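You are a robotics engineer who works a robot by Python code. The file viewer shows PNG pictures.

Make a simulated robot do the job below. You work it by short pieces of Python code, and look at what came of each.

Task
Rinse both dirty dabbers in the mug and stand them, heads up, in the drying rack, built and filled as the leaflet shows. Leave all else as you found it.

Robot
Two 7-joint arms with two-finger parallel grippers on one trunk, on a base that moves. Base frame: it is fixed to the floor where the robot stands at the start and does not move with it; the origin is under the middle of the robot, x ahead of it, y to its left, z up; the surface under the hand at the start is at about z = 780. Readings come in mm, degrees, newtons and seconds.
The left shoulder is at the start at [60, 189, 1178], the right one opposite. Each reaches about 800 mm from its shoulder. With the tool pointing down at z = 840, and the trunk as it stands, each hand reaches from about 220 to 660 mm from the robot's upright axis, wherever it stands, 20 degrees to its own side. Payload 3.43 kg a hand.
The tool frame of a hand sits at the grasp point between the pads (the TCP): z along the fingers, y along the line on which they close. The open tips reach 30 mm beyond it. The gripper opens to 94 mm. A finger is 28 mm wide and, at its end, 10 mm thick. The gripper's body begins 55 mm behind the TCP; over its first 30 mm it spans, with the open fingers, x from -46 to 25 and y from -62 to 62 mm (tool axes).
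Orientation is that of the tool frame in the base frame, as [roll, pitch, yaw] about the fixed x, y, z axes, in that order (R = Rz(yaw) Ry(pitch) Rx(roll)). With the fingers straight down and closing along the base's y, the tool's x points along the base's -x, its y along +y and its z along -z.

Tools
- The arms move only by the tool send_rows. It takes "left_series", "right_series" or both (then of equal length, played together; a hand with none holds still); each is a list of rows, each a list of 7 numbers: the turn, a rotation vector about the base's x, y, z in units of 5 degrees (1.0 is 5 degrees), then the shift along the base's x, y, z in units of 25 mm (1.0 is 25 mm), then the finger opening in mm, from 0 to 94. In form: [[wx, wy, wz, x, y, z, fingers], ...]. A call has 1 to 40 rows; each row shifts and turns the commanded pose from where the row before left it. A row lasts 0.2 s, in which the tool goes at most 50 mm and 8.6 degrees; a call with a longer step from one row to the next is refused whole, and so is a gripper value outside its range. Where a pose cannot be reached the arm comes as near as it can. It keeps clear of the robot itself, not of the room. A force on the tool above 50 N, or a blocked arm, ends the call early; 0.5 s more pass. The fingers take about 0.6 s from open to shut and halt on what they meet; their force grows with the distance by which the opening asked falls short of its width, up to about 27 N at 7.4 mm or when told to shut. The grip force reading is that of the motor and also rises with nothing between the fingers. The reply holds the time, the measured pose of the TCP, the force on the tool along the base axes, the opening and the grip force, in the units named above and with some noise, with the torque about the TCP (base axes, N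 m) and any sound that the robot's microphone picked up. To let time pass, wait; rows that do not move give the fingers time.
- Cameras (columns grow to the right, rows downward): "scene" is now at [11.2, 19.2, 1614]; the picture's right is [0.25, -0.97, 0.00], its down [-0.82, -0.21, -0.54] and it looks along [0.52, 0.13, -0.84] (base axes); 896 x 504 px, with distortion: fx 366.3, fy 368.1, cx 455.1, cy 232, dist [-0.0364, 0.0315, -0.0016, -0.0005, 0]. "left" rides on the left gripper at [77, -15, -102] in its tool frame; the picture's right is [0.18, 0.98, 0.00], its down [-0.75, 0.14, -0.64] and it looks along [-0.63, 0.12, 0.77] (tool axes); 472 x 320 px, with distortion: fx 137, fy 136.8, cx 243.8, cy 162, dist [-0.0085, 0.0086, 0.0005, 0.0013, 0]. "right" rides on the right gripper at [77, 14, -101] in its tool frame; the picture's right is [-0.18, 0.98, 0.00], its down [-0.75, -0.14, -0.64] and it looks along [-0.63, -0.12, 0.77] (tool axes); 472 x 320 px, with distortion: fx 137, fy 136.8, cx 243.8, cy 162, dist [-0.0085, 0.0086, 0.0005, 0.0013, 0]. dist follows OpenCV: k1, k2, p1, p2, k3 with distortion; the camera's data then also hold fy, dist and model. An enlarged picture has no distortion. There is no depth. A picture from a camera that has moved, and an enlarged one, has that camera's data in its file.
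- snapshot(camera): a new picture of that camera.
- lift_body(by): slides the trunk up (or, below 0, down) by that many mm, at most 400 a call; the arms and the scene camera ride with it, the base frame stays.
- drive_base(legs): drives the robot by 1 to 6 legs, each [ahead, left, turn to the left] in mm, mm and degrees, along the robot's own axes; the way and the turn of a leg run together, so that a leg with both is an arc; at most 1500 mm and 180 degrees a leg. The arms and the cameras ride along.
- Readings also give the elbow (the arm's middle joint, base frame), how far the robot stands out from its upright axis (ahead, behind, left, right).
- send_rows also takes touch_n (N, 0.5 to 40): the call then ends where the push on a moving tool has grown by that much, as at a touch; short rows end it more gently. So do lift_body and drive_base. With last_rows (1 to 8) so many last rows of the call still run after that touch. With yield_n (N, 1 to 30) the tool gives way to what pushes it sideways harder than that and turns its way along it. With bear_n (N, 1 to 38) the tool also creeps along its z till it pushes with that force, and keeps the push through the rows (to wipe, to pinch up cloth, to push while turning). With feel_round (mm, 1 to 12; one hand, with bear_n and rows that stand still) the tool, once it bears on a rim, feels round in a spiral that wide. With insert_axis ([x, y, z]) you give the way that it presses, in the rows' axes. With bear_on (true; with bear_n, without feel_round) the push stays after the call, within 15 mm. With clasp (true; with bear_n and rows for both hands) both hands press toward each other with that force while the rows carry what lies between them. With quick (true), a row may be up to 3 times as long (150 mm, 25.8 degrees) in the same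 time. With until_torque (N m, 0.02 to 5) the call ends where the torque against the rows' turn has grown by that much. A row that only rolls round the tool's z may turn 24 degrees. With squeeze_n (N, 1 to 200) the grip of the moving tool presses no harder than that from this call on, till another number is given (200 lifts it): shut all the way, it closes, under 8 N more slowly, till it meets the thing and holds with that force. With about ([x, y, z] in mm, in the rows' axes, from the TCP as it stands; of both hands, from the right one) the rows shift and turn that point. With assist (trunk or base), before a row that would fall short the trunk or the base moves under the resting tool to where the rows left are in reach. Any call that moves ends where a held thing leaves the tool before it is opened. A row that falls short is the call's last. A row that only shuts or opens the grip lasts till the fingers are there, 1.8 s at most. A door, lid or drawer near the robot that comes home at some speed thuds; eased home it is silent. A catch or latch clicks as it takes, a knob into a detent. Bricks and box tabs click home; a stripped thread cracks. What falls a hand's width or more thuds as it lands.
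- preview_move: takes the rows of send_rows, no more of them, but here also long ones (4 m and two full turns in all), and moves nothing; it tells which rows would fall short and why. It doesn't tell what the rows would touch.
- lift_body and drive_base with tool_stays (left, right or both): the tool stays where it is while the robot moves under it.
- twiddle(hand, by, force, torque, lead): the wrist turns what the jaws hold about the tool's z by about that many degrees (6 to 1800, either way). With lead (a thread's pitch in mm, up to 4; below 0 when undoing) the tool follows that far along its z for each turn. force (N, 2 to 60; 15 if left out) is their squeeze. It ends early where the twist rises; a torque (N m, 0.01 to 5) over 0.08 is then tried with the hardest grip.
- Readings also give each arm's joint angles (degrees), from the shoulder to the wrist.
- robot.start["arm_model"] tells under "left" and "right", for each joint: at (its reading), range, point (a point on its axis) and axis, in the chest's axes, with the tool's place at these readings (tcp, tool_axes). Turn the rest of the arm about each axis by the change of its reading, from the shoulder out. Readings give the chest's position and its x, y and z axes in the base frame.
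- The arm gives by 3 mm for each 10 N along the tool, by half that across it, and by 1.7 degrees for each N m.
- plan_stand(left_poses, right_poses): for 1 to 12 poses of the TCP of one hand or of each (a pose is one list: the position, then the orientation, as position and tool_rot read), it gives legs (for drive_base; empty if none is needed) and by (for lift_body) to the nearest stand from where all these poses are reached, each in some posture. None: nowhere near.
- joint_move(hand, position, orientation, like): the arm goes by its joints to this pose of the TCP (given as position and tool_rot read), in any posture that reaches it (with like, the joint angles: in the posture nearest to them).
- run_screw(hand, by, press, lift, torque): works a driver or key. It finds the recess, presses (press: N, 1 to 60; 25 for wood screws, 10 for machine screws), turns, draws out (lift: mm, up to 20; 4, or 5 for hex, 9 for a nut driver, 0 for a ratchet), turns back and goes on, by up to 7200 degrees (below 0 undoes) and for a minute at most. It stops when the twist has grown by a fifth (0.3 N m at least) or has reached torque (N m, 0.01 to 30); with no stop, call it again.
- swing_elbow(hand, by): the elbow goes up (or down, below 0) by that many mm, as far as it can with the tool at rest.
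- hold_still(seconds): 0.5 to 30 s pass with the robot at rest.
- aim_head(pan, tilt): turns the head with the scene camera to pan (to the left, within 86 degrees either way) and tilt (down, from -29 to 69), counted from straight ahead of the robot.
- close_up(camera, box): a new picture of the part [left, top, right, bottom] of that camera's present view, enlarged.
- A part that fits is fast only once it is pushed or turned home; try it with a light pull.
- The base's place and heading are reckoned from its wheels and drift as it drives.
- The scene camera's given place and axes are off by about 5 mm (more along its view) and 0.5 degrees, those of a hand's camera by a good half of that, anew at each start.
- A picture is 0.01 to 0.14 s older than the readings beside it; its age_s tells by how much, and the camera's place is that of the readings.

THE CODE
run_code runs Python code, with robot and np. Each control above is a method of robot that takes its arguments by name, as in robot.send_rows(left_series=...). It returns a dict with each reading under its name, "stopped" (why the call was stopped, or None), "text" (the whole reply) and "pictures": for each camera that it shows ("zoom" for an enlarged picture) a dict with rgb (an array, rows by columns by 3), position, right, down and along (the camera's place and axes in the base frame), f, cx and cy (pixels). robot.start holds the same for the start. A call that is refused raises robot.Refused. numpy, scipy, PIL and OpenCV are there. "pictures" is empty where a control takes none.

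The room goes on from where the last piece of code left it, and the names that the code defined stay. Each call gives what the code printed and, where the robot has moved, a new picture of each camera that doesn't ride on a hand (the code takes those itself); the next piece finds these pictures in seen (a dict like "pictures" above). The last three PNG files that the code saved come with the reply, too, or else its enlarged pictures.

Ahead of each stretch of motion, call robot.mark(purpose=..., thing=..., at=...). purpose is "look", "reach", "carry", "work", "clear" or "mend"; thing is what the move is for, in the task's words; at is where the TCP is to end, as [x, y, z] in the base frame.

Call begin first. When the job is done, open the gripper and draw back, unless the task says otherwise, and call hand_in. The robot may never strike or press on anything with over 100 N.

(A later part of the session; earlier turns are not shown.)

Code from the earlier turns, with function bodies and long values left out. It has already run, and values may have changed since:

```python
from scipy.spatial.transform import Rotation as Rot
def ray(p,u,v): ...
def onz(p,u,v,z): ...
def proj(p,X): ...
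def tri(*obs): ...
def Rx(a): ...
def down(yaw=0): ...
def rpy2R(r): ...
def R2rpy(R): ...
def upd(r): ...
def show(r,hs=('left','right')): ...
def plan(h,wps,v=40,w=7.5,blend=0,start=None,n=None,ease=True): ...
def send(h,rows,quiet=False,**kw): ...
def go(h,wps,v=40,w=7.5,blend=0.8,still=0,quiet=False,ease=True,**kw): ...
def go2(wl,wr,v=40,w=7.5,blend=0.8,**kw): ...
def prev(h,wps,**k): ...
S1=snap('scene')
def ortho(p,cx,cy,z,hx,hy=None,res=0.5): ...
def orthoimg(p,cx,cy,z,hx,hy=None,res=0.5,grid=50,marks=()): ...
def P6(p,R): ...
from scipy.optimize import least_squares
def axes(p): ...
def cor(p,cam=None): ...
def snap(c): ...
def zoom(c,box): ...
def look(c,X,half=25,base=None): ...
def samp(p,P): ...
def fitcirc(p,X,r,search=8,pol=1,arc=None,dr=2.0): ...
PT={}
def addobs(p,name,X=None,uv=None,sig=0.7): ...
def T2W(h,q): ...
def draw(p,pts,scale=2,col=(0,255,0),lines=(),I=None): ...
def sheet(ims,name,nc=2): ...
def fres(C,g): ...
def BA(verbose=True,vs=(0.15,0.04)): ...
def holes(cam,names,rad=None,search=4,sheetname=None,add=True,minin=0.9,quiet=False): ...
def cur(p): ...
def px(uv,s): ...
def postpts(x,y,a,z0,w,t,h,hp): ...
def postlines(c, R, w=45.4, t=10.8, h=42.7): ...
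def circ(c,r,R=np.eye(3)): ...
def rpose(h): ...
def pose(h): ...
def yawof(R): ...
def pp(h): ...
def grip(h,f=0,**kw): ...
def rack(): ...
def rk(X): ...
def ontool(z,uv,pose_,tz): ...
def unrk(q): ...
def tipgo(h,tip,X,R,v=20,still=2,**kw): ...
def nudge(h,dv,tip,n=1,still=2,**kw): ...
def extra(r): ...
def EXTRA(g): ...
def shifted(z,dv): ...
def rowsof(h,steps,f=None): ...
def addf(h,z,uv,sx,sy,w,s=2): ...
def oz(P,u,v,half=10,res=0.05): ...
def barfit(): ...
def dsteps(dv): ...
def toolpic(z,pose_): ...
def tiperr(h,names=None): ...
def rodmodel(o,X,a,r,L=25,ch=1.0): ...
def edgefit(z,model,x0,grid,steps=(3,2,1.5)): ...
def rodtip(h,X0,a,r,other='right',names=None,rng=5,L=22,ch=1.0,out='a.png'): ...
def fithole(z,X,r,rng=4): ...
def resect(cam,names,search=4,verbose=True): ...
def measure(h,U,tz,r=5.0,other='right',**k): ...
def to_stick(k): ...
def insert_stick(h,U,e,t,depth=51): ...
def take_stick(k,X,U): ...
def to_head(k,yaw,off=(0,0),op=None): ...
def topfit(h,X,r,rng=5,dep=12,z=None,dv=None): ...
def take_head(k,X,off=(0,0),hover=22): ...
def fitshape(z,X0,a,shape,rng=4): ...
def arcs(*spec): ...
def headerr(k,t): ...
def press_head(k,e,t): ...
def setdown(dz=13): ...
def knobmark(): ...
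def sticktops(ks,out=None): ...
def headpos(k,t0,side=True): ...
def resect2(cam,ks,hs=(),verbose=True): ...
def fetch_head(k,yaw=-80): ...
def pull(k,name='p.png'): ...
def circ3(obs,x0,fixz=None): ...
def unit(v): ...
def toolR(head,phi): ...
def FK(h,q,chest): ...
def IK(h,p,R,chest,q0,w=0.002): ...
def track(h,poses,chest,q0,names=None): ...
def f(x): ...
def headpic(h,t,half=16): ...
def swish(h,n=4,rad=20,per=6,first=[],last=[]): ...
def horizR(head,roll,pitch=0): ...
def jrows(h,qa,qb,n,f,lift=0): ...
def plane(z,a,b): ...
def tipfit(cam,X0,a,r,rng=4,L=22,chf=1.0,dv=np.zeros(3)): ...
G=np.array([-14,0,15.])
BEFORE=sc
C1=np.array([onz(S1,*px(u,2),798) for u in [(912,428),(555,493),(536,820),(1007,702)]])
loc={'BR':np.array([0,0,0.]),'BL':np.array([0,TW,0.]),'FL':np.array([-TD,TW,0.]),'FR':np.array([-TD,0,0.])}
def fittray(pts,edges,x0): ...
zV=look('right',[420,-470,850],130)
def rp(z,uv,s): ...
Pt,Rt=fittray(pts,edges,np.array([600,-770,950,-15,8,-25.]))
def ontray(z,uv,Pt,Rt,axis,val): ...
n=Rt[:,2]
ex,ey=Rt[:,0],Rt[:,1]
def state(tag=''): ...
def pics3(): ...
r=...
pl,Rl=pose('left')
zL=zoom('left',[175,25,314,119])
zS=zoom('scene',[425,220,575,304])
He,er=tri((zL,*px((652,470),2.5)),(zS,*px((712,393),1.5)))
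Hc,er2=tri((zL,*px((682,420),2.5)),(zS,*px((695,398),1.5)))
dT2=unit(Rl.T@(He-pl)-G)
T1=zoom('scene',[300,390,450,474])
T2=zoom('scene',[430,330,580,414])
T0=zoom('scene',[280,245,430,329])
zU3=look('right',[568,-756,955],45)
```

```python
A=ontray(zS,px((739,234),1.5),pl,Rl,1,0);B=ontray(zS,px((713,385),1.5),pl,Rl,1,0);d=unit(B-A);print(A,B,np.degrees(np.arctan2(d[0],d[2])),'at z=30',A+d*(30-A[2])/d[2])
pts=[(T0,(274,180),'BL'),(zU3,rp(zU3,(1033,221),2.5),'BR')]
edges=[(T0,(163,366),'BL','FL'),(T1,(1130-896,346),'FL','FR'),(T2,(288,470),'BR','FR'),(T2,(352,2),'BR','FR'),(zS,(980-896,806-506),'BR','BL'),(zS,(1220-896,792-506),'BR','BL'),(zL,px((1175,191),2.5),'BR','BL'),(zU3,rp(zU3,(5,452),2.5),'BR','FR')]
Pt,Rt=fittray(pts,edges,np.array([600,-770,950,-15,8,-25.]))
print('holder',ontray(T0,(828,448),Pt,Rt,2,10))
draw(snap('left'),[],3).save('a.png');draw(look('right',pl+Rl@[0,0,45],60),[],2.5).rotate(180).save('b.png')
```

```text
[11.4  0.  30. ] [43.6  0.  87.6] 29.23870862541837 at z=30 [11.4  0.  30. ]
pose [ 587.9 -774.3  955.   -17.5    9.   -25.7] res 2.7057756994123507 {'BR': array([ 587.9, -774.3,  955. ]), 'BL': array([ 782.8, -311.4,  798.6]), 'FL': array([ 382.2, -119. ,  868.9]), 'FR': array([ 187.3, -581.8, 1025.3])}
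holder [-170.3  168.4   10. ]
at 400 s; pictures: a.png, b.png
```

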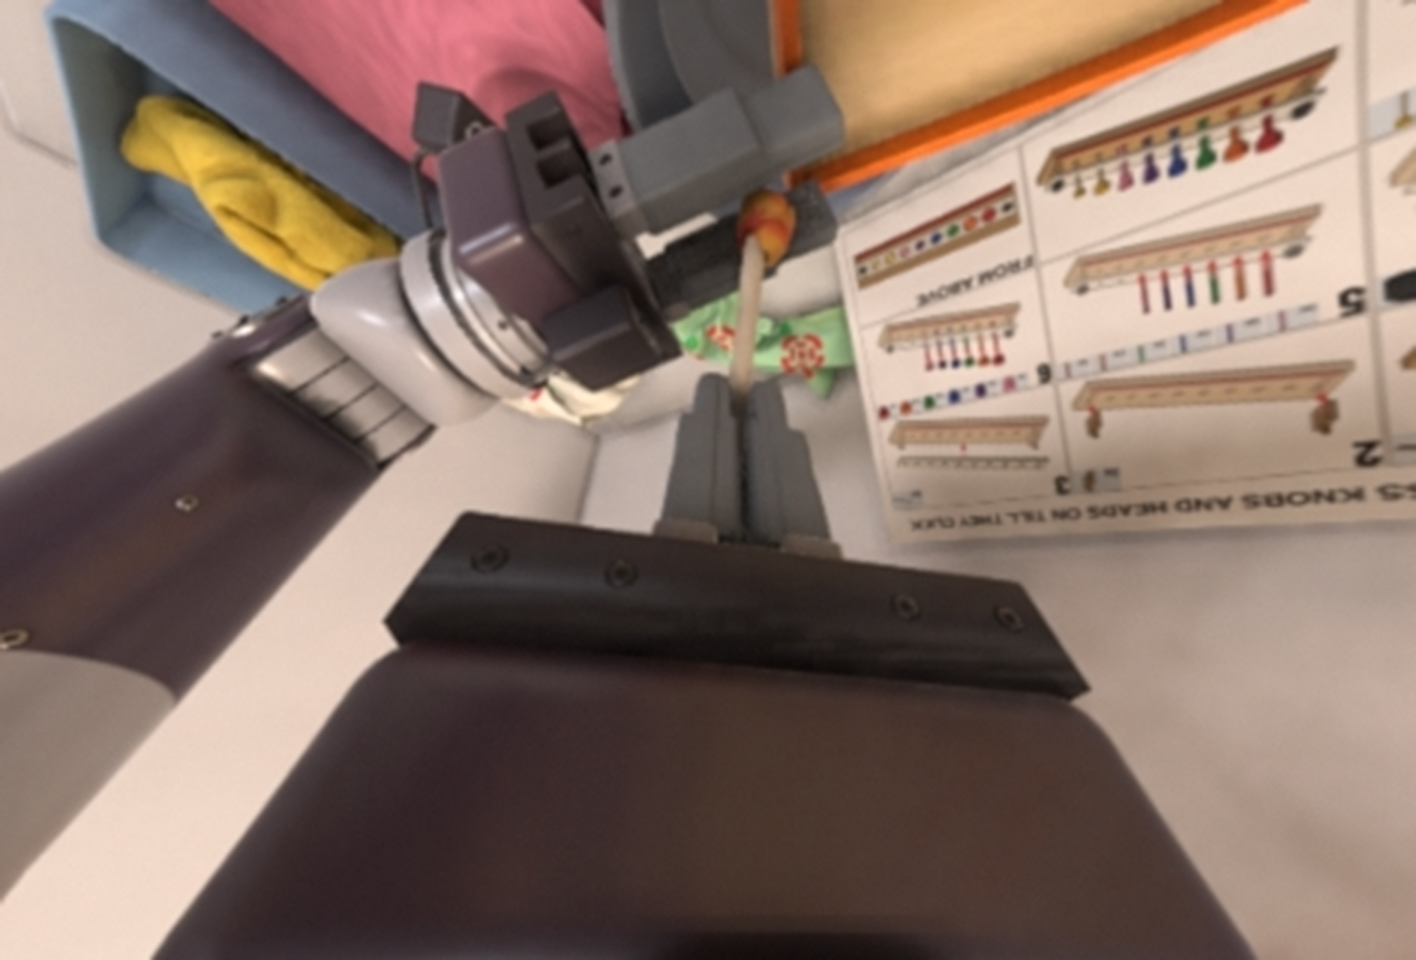

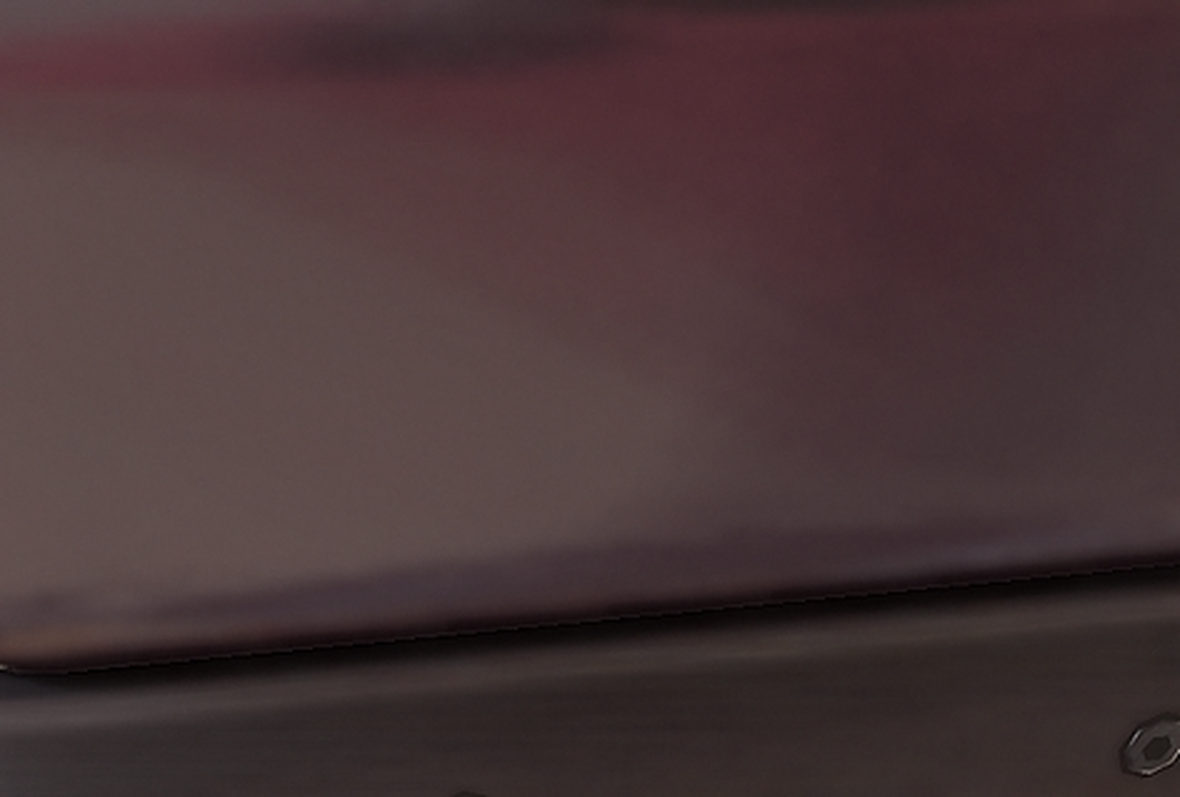

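```python
n=Rt[:,2];dh=np.degrees(np.arctan2(n[1],n[0]));print('downhill',dh,np.degrees(np.arccos(n[2])))
RLay=toolR(dh,25);gLay=Pt+Rt@[-290,215,-11+33];hLay=gLay+n*45
wp=[(pl+n*35+[0,0,8],Rl),([520,-640,1120],toolR(95,-8)),(hLay+[15,-20,30],toolR(dh+8,20)),(hLay,RLay)]
rows=plan('left',wp,32,7,0.8);t=robot.preview_move(left_series=rows)['text'];print(gLay,len(rows),t)
if 'every row' in t:
    robot.mark(purpose='mend',thing='lay the freed large dabber on the tray, to have both hands for the tray',at=[float(x) for x in gLay])
    r=send('left',rows,touch_n=None) if False else send('left',rows);show(r,('right',))
    pl,Rl=pose('left')
    draw(snap('left'),[pl+Rl@[45,0,90],pl+Rl@[48,0,71]],2.5).save('a.png');draw(look('scene',pl+Rl@[20,0,50],80),[pl+Rl@[45,0,90],pl+Rl@[48,0,71]],1.3).save('b.png')
    draw(look('right',pl+Rl@[20,0,50],80),[pl+Rl@[45,0,90],pl+Rl@[48,0,71]],2).rotate(180).save('c.png')
```

```text
downhill 38.019763426689195 19.623082548186915
[ 415.2 -456.5  957.1] 19 every row is in reach
t 404.9 stopped: None
  left [431.1, -447.8, 1001.8] [-179.9, -25.2, 37.6] F [-0.7, -0.7, -1.0] T [-0.03, -0.02, -0.01] w 6.4 g 26.4 J [-41.1, 18.8, 46.6, 107.4, -86.4, 24.7, -17.4]
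  > left joints allow a turn about the tool's z of: [170.0, -230.0]
t 404.9 stopped: None
  right [564.0, -774.4, 982.0] [154.9, 65.9, -138.6] F [0.0, 0.1, -0.8] T [0.02, -0.01, 0.01] w 32.3 g 0.0 J [37.5, 64.2, 24.7, 72.2, -111.3, -74.2, 29.6]
  > left joints allow a turn about the tool's z of: [170.0, -230.0]
at 405 s; pictures: scene, a.png, b.png, c.png
```

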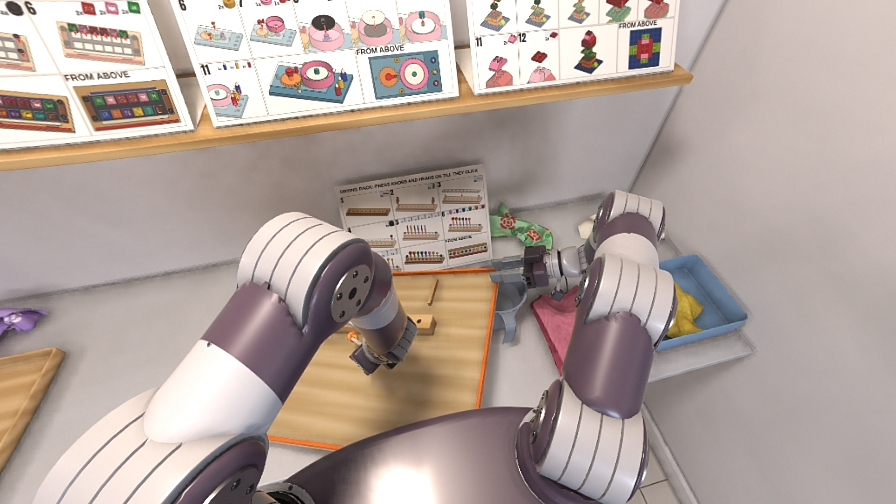

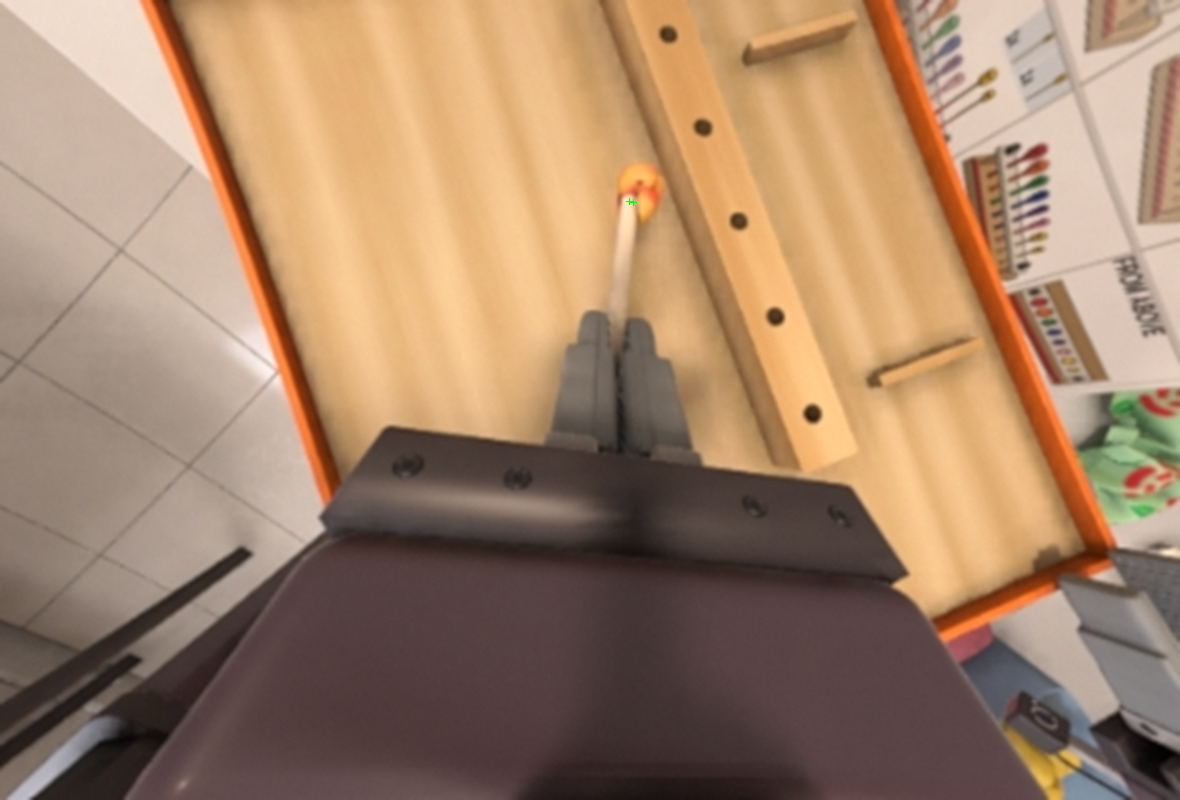

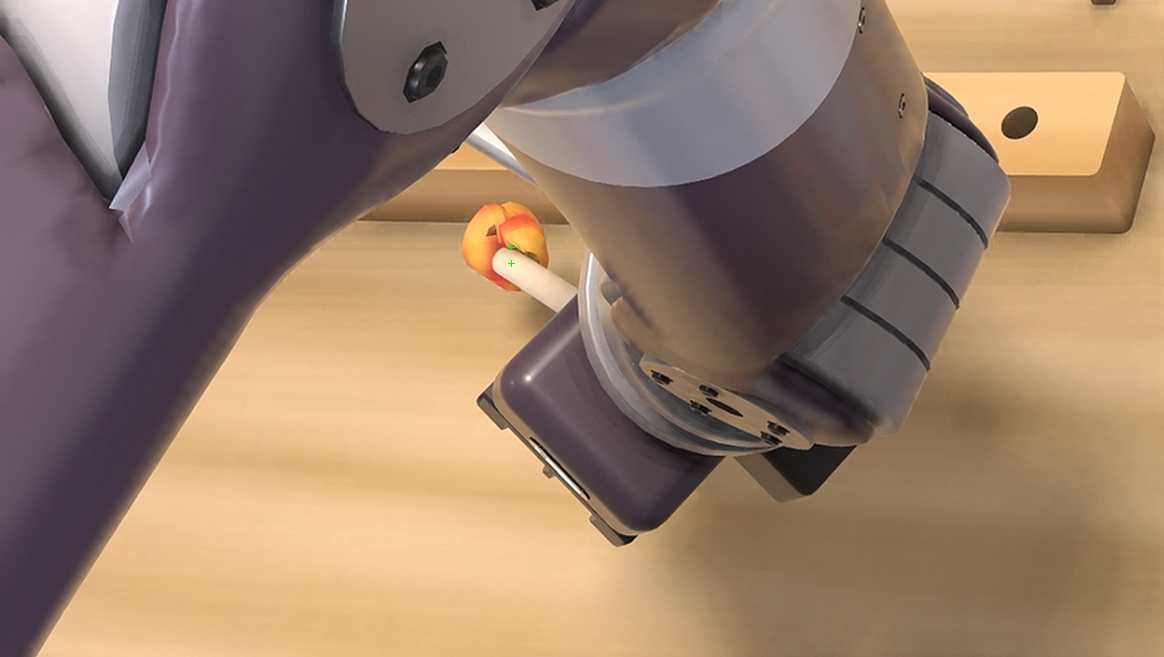

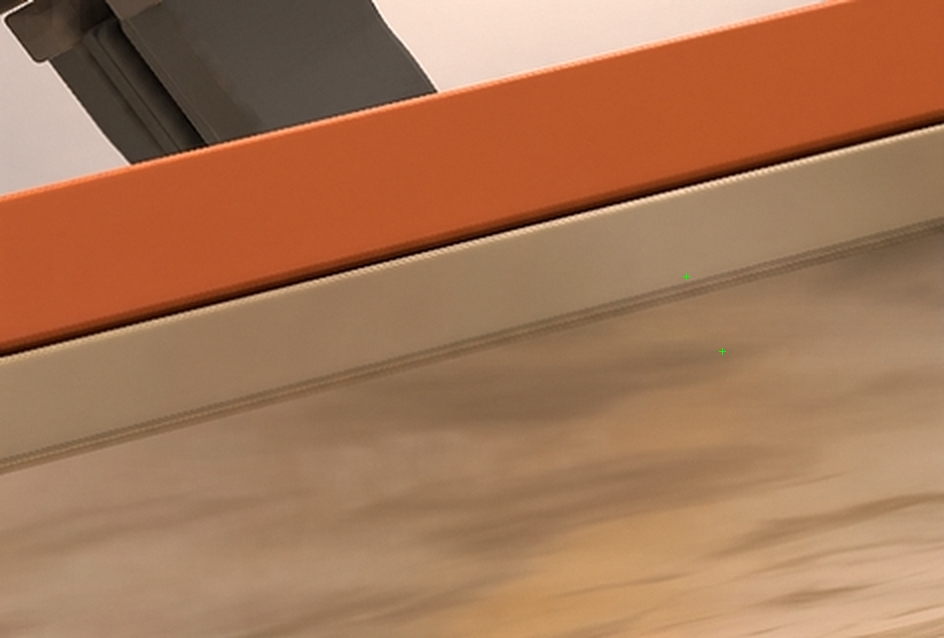

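```python
zS=look('scene',pl+Rl@[20,0,50],80);zL=look('left',pl+Rl@[45,0,80],25);Lf=snap('left');Sf=snap('scene')
draw(zL,[pl+Rl@[45,0,90],pl+Rl@[48,0,71]],2).save('a.png')
Z1=zoom('scene',[260,255,520,401]);Z2=zoom('scene',[260,330,520,476])
draw(Z1,[],1.6).save('b.png');draw(Z2,[],1.6).save('c.png')
print(proj(zS,pl+Rl@[45,0,90])*1.3,proj(zS,pl+Rl@[48,0,71])*1.3)
```

```text
[511.8 263.6] [511.  247.4]
at 405 s; pictures: a.png, b.png, c.png
```

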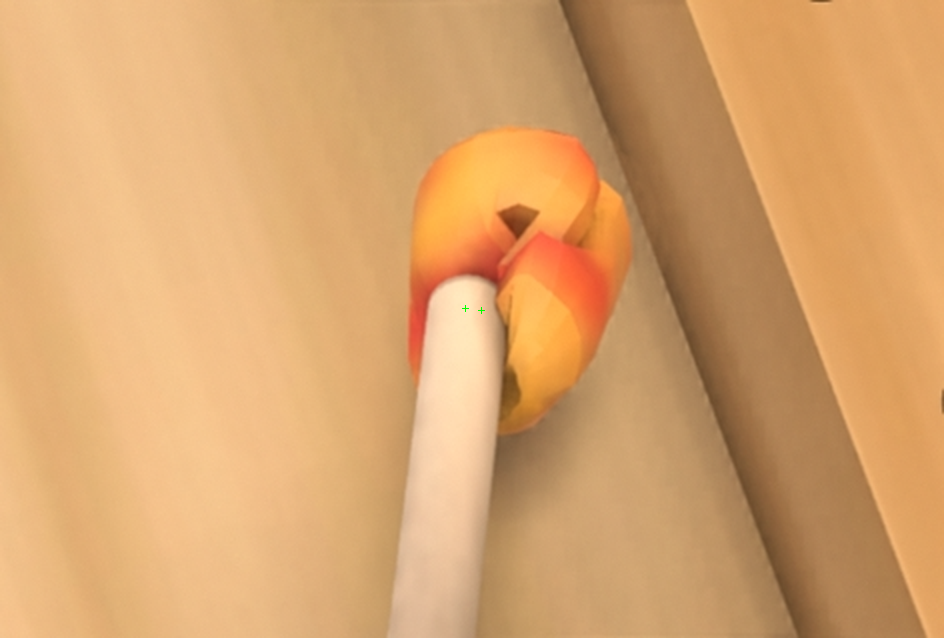

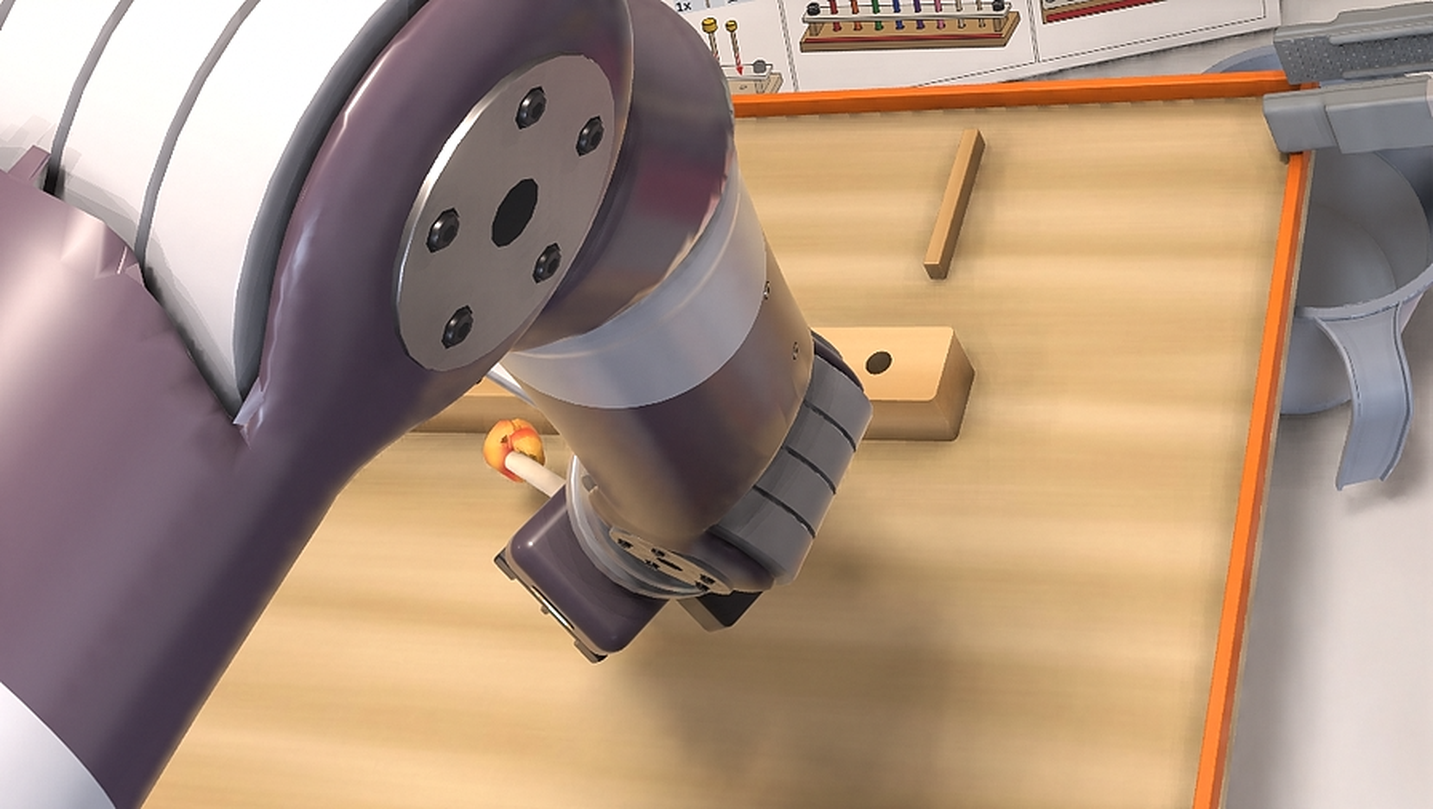

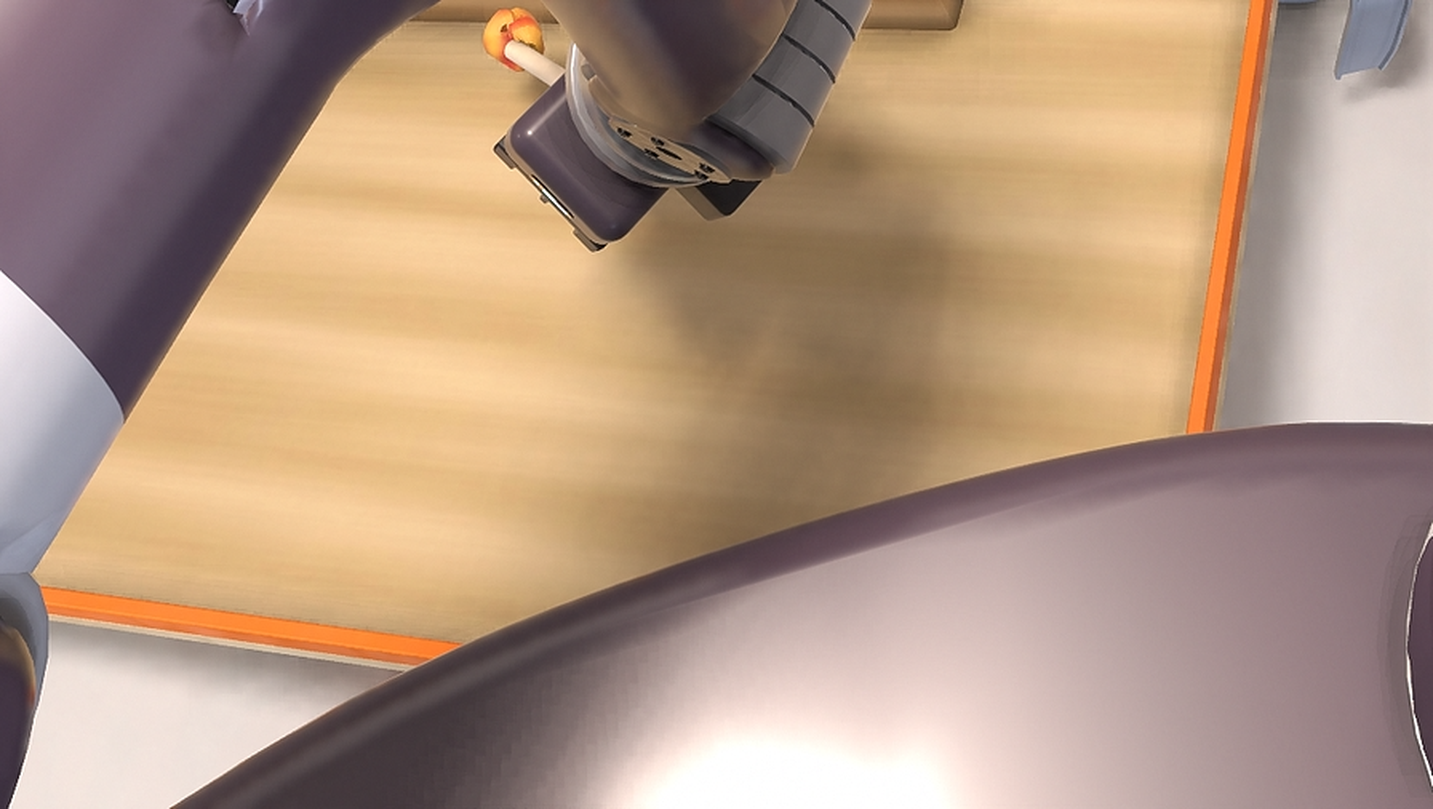

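```python
edges2=edges+[(Lf,px((143,0),2.5),'FL','FR'),(Lf,px((324,500),2.5),'FL','FR'),(Lf,px((894,0),2.5),'BR','BL'),(Lf,px((1100,510),2.5),'BR','BL'),(Z1,px((735,95),1.6),'BR','BL'),(Z1,px((1280,71),1.6),'BR','BL'),(Z1,px((1303,160),1.6),'BR','FR'),(Z1,px((1218,805),1.6),'BR','FR'),(Z2,px((50,606),1.6),'FL','FR'),(Z2,px((425,654),1.6),'FL','FR')]
Pt,Rt=fittray(pts,edges2,np.array([600,-770,950,-15,8,-25.]));n=Rt[:,2]
Hc,er=tri((zL,*px((520,275),2)),(zS,*px((505,245),1.3)));Ht2=Rl.T@(Hc-pl);print('head tool',Ht2,er,'tray',Rt.T@(Hc-Pt),'tcp',Rt.T@(pl-Pt))
RLay2=toolR(38,32);hc=Rt.T@(Hc-Pt);hc[2]=-11+14.5;hc[0]-=8
g=Pt+Rt@hc-RLay2@Ht2;print(g,Rt.T@(g-Pt),'finger corner',Rt.T@(g+RLay2@[-14,0,30]-Pt),'body',Rt.T@(g+RLay2@[-46,0,-55]-Pt))
print(robot.preview_move(left_series=plan('left',[(g,RLay2)],10,3))['text'])
```

```text
pose [ 590.3 -773.4  954.5  -17.7    6.5  -25.2] res 4.360157651031024 {'BR': array([ 590.3, -773.4,  954.5]), 'BL': array([ 787.6, -312.3,  796. ]), 'FL': array([ 383.1, -121.7,  846.8]), 'FR': array([ 185.8, -582.8, 1005.4])}
head tool [49.8  3.  86.7] [1.4, 1.4] tray [-239.8  294.4   53.2] tcp [-285.9  210.3   81.3]
[ 407.5 -461.4  944.2] [-295.3  208.    20.1] finger corner [-289.7  221.3   -9.7] body [-328.3  144.4   19.4]
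every row is in reach
at 405 s; pictures: scene
```

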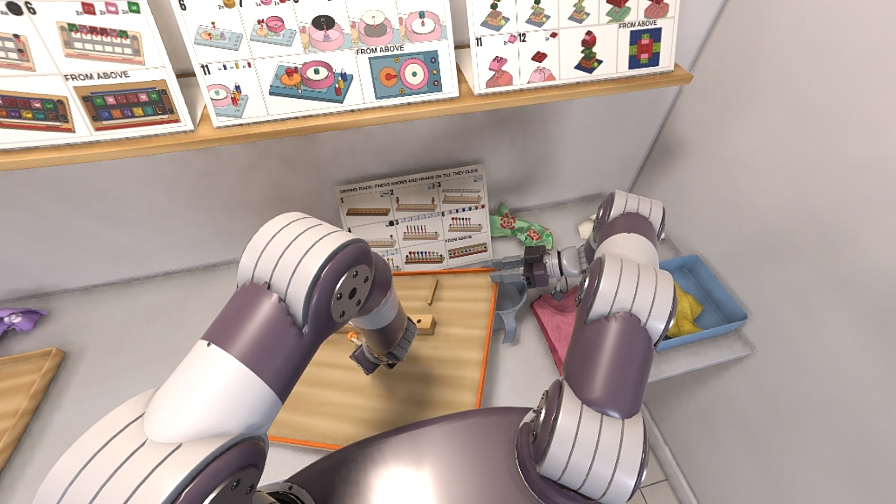

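```python
print({k:PT[k] for k in PT if k[0]=='S'})
Xo,er=tri((Lf,*px((813,413),2.5)),(Z1,*px((878,362),1.6)));print('orange hole',Xo,er,Rt.T@(Xo-Pt))
Xs,er=tri((Lf,*px((871,380),2.5)),(Z1,*px((932,263),1.6)));print('rail front top',Xs,er,Rt.T@(Xs-Pt))
Xs2,er=tri((Lf,*px((972,341),2.5)),(Z1,*px((971,129),1.6)));print('rail back top',Xs2,er,Rt.T@(Xs2-Pt))
for p,uv,a,b in edges2:
    o,d=ray(p,*uv);A=Pt+Rt@loc[a];u=Rt@unit(loc[b]-loc[a]);print(a,b,round(float((A-o)@unit(np.cross(u,d))),1),end='; ')
def outline(P,R,z=0): return np.array([P+R@(loc[a]+(loc[b]-loc[a])*s+[0,0,z]) for a,b in(('BR','BL'),('BL','FL'),('FL','FR'),('FR','BR')) for s in np.linspace(0,1,30)])
draw(Lf,[],3.5,lines=[outline(Pt,Rt)[i:i+30] for i in (0,30,60,90)]).save('a.png');draw(Z2,[],1.6,lines=[outline(Pt,Rt)]).save('b.png');draw(S1,[],2,lines=[np.r_[C1,C1[:1]]]).crop((500,400,1050,850)).resize((1375,1125)).save('c.png')
```

```text
{'Sred': array([ 393.1, -313.2,  879.5]), 'Sorange': array([ 400.2, -353.5,  879.5]), 'Sgreen': array([ 408. , -392. ,  879.5]), 'Sblue': array([ 415. , -431.5,  879.5]), 'Spurple': array([ 422. , -471. ,  879.5]), 'Spink': array([ 427.9, -510.5,  879.5]), 'Sknob': array([ 386.2, -276.5,  854.1])}
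orange hole [ 498.8 -550.8  945.1] [0.0, 0.0] [-175.4  163.6   21.2]
rail front top [ 554.1 -583.5  913.1] [2.5, 2.5] [-108.2  165.4   -4.1]
rail back top [ 626.8 -617.   902.8] [2.2, 2.2] [-27.5 166.4  -4.9]
BL FL 1.7; FL FR -4.1; BR FR -0.6; BR FR 0.9; BR BL -2.0; BR BL -0.5; BR BL -4.4; BR FR 2.8; FL FR -1.4; FL FR -1.8; BR BL -0.2; BR BL -0.1; BR BL -0.3; BR BL -0.2; BR FR 0.5; BR FR -2.8; FL FR -0.5; FL FR -2.3;
at 405 s; pictures: a.png, b.png, c.png
```

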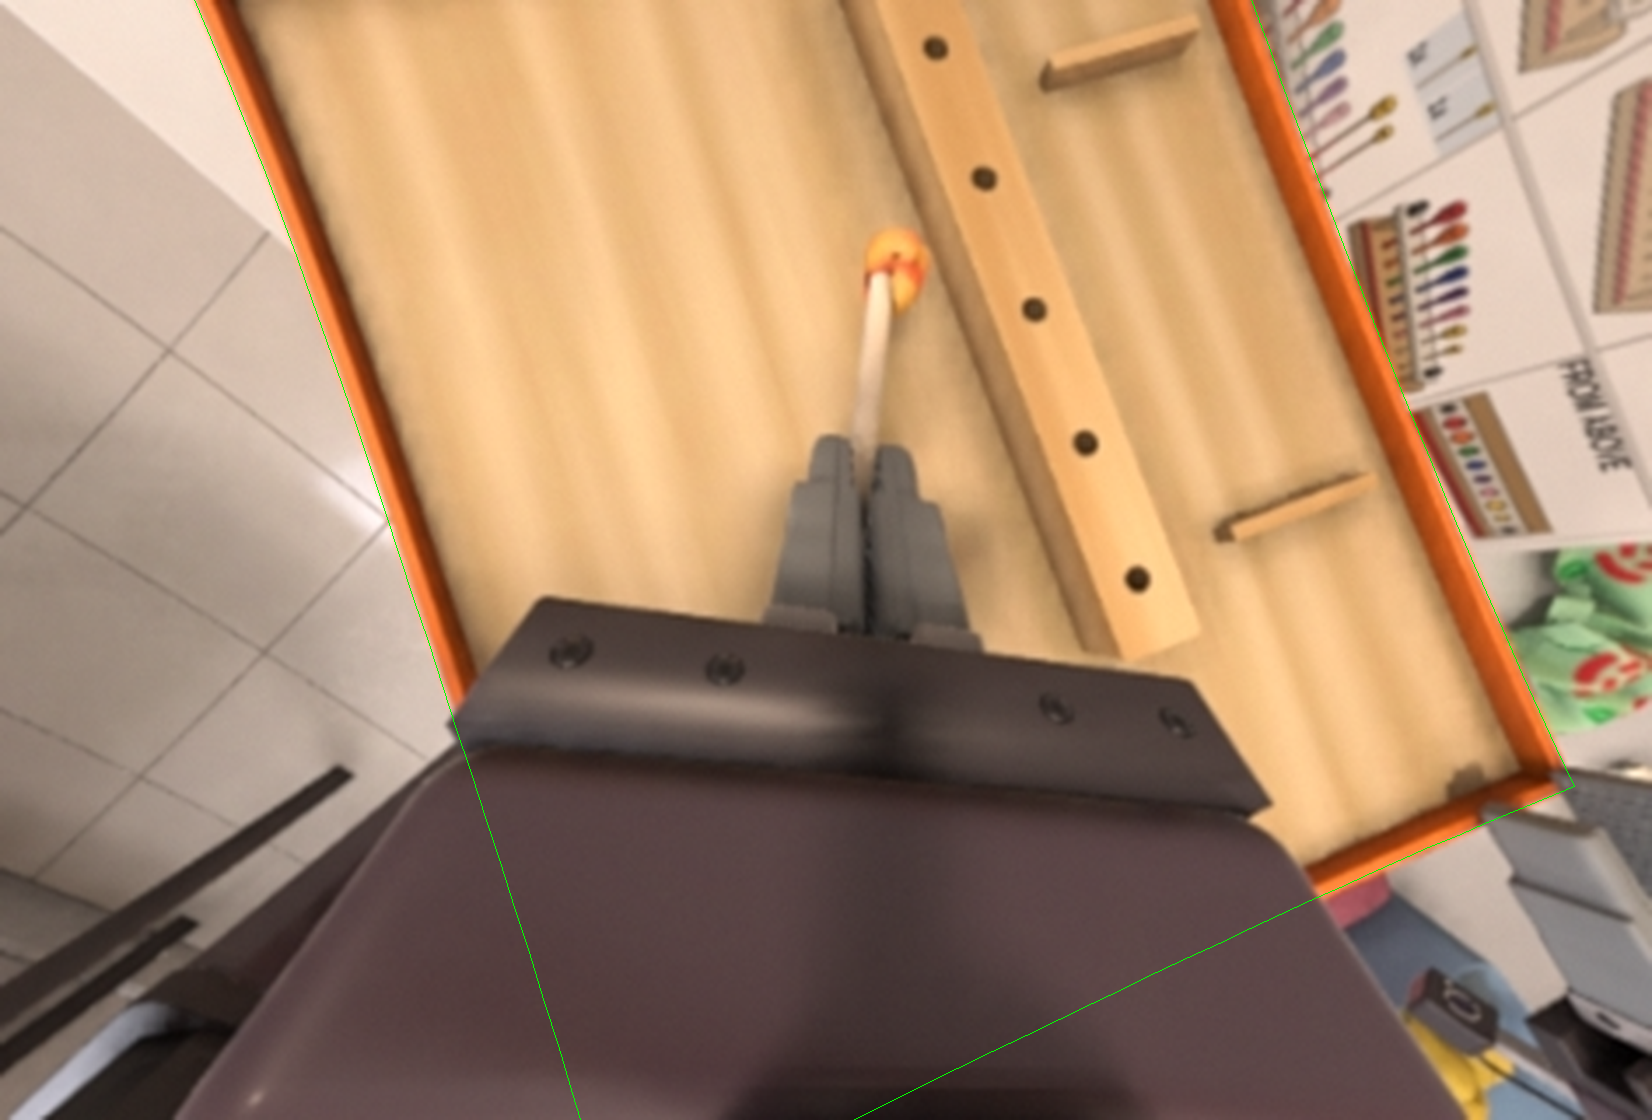

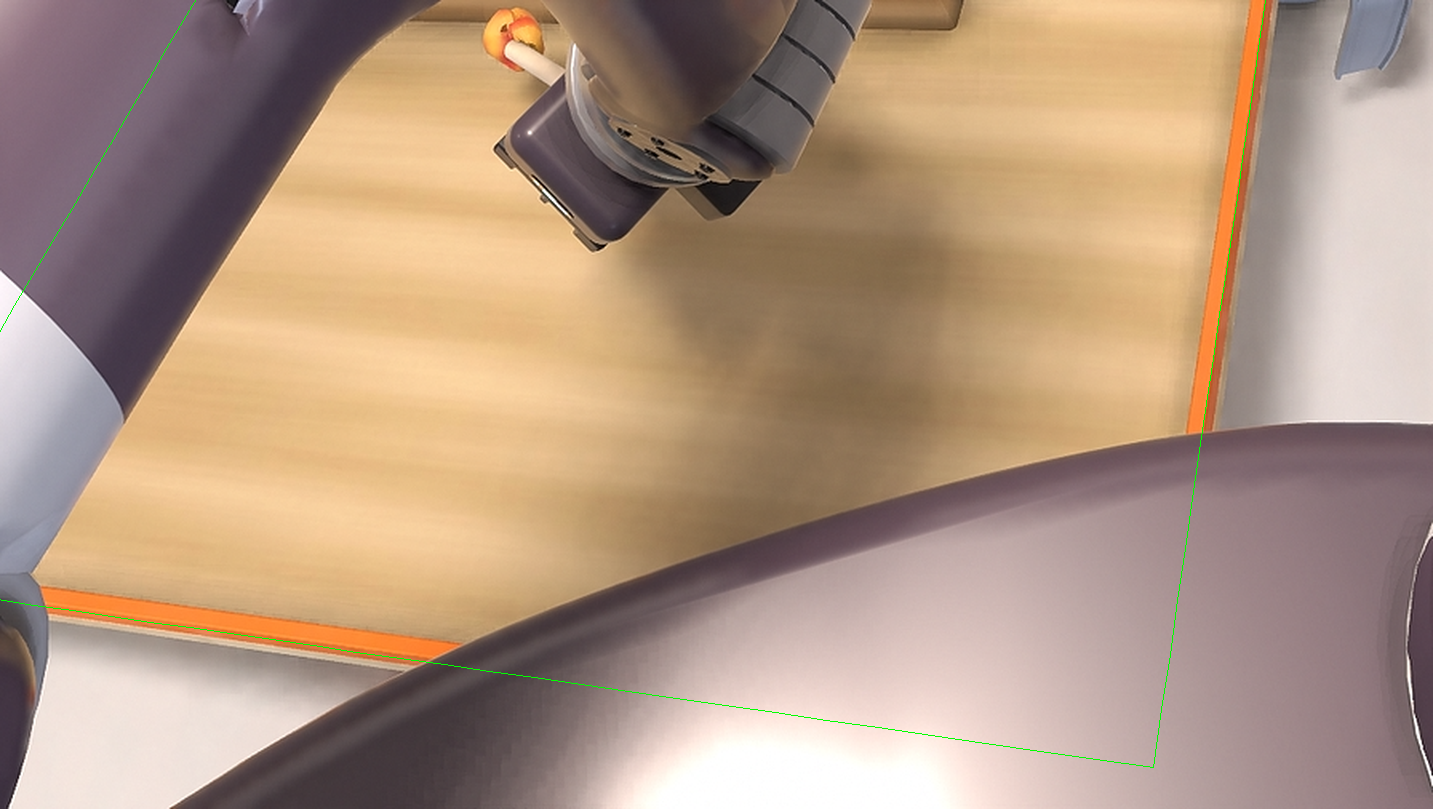

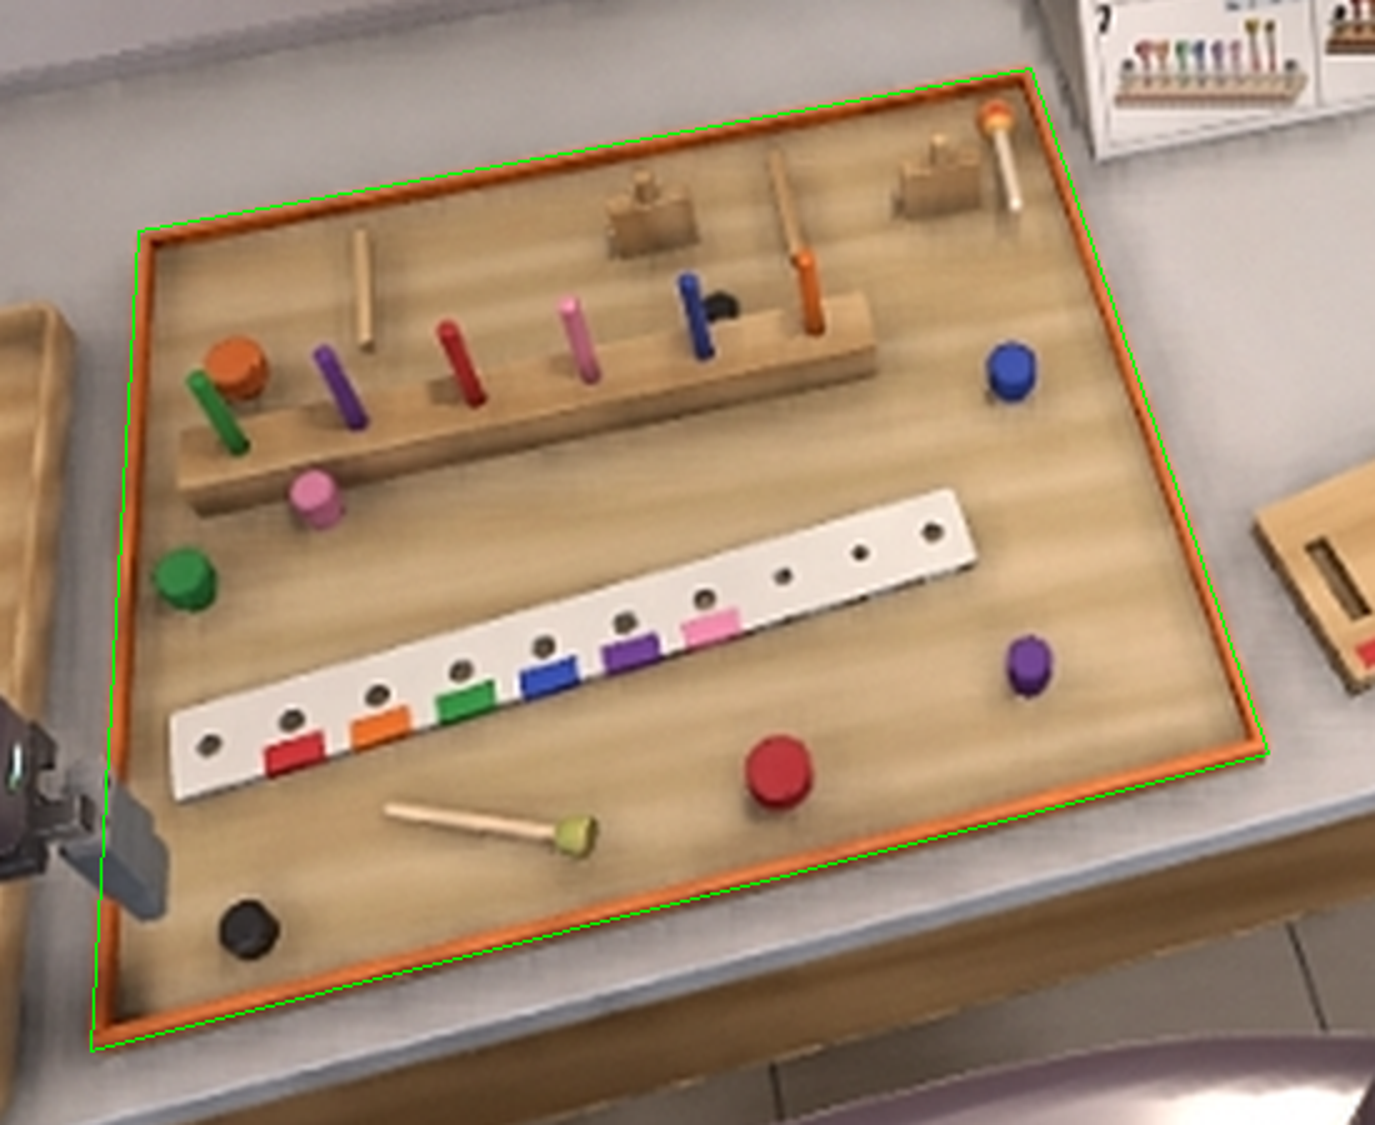

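```python
def fittray2(pts,edges,x0,free=True,prior=(522,443,4,6)):
    def L(x): return {'BR':np.zeros(3),'BL':np.array([0,x[6],0]),'FL':np.array([-x[7],x[6],0]),'FR':np.array([-x[7],0,0])}
    def f(x):
        R=Rot.from_euler('xyz',x[3:6],degrees=True).as_matrix();r=[];lc=L(x)
        for p,uv,n in pts:
            o,d=ray(p,*uv);v=x[:3]+R@lc[n]-o;r+=list(v-d*(v@d))
        for p,uv,a,b in edges:
            o,d=ray(p,*uv);A=x[:3]+R@lc[a];u=R@unit(lc[b]-lc[a]);r.append((A-o)@unit(np.cross(u,d)))
        return np.array(r+[(x[6]-prior[0])/prior[2],(x[7]-prior[1])/prior[3]])
    s=least_squares(f,np.r_[x0,prior[:2]],loss='soft_l1');R=Rot.from_euler('xyz',s.x[3:6],degrees=True).as_matrix();loc.update(L(s.x))
    print('pose',s.x,'res',s.fun,{k:s.x[:3]+R@v for k,v in loc.items()});return s.x[:3],R
Pt,Rt=fittray2(pts,edges2,np.array([600,-770,950,-15,8,-25.]));n=Rt[:,2]
print('hole',Rt.T@(Xo-Pt),'rails',Rt.T@(Xs-Pt),Rt.T@(Xs2-Pt),'red head top in tray',Rt.T@(np.array([402,-306,897.])-Pt))
print('head',Rt.T@(Hc-Pt),'tcp',Rt.T@(pl-Pt))
# holder hole height from the first pictures
print(tri((S1,*px((826,532),2)),(BEFORE,*px((445,711),2))))
```

```text
pose [ 588.7 -771.9  956.6  -17.6    6.4  -24.9  526.   444.1] res [ 0.1  0.2  0.1 -0.8  0.8  0.1  0.6 -1.5  0.4  1.2 -1.2  0.  -3.7  1.1 -0.5  0.2  0.2 -0.4  0.8  0.2  0.1 -1.8  1.5  0.3  1.   0.2] {'BR': array([ 588.7, -771.9,  956.6]), 'BL': array([ 784.2, -309.9,  798.6]), 'FL': array([ 383.9, -123.7,  847.8]), 'FR': array([ 188.4, -585.7, 1005.7])}
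hole [-172.4  164.3   19.8] rails [-105.3  165.7   -5.7] [-24.6 166.4  -6.9] red head top in tray [-356.9  357.8    8.8]
head [-236.1  295.3   51.9] tcp [-282.5  211.4   80.3]
(array([585.9, -55.8, 821.3]), [0.3, 0.3])
at 405 s; pictures: none, as the robot has not moved
```

```python
Rf=snap('right');old=[PT[k] for k in('U0','U1','U6','U7','U8','U9')]+[PT['U1']+[0,0,59]]
draw(Rf,old,3,lines=[outline(Pt,Rt,-18)]).rotate(180).save('a.png')
draw(zV,old,2.5).rotate(180).save('b.png')
print('U7 then',onz(zV,*rp(zV,(737,461),2.5),838.1),'knob top',onz(zV,*rp(zV,(805,440),2.5),857.5),'bar FR corner',onz(zV,*rp(zV,(698,652),2.5),838.1),'bar BR',onz(zV,*rp(zV,(948,476),2.5),838.1),'bar FL',onz(zV,*rp(zV,(540,348),2.5),838.1))
```

```text
U7 then [ 431.3 -529.6  838.1] knob top [ 445.9 -618.4  857.5] bar FR corner [ 430.2 -645.8  838.1] bar BR [ 474.  -603.5  838.1] bar FL [ 356.1 -268.6  838.1]
at 405 s; pictures: a.png, b.png
```

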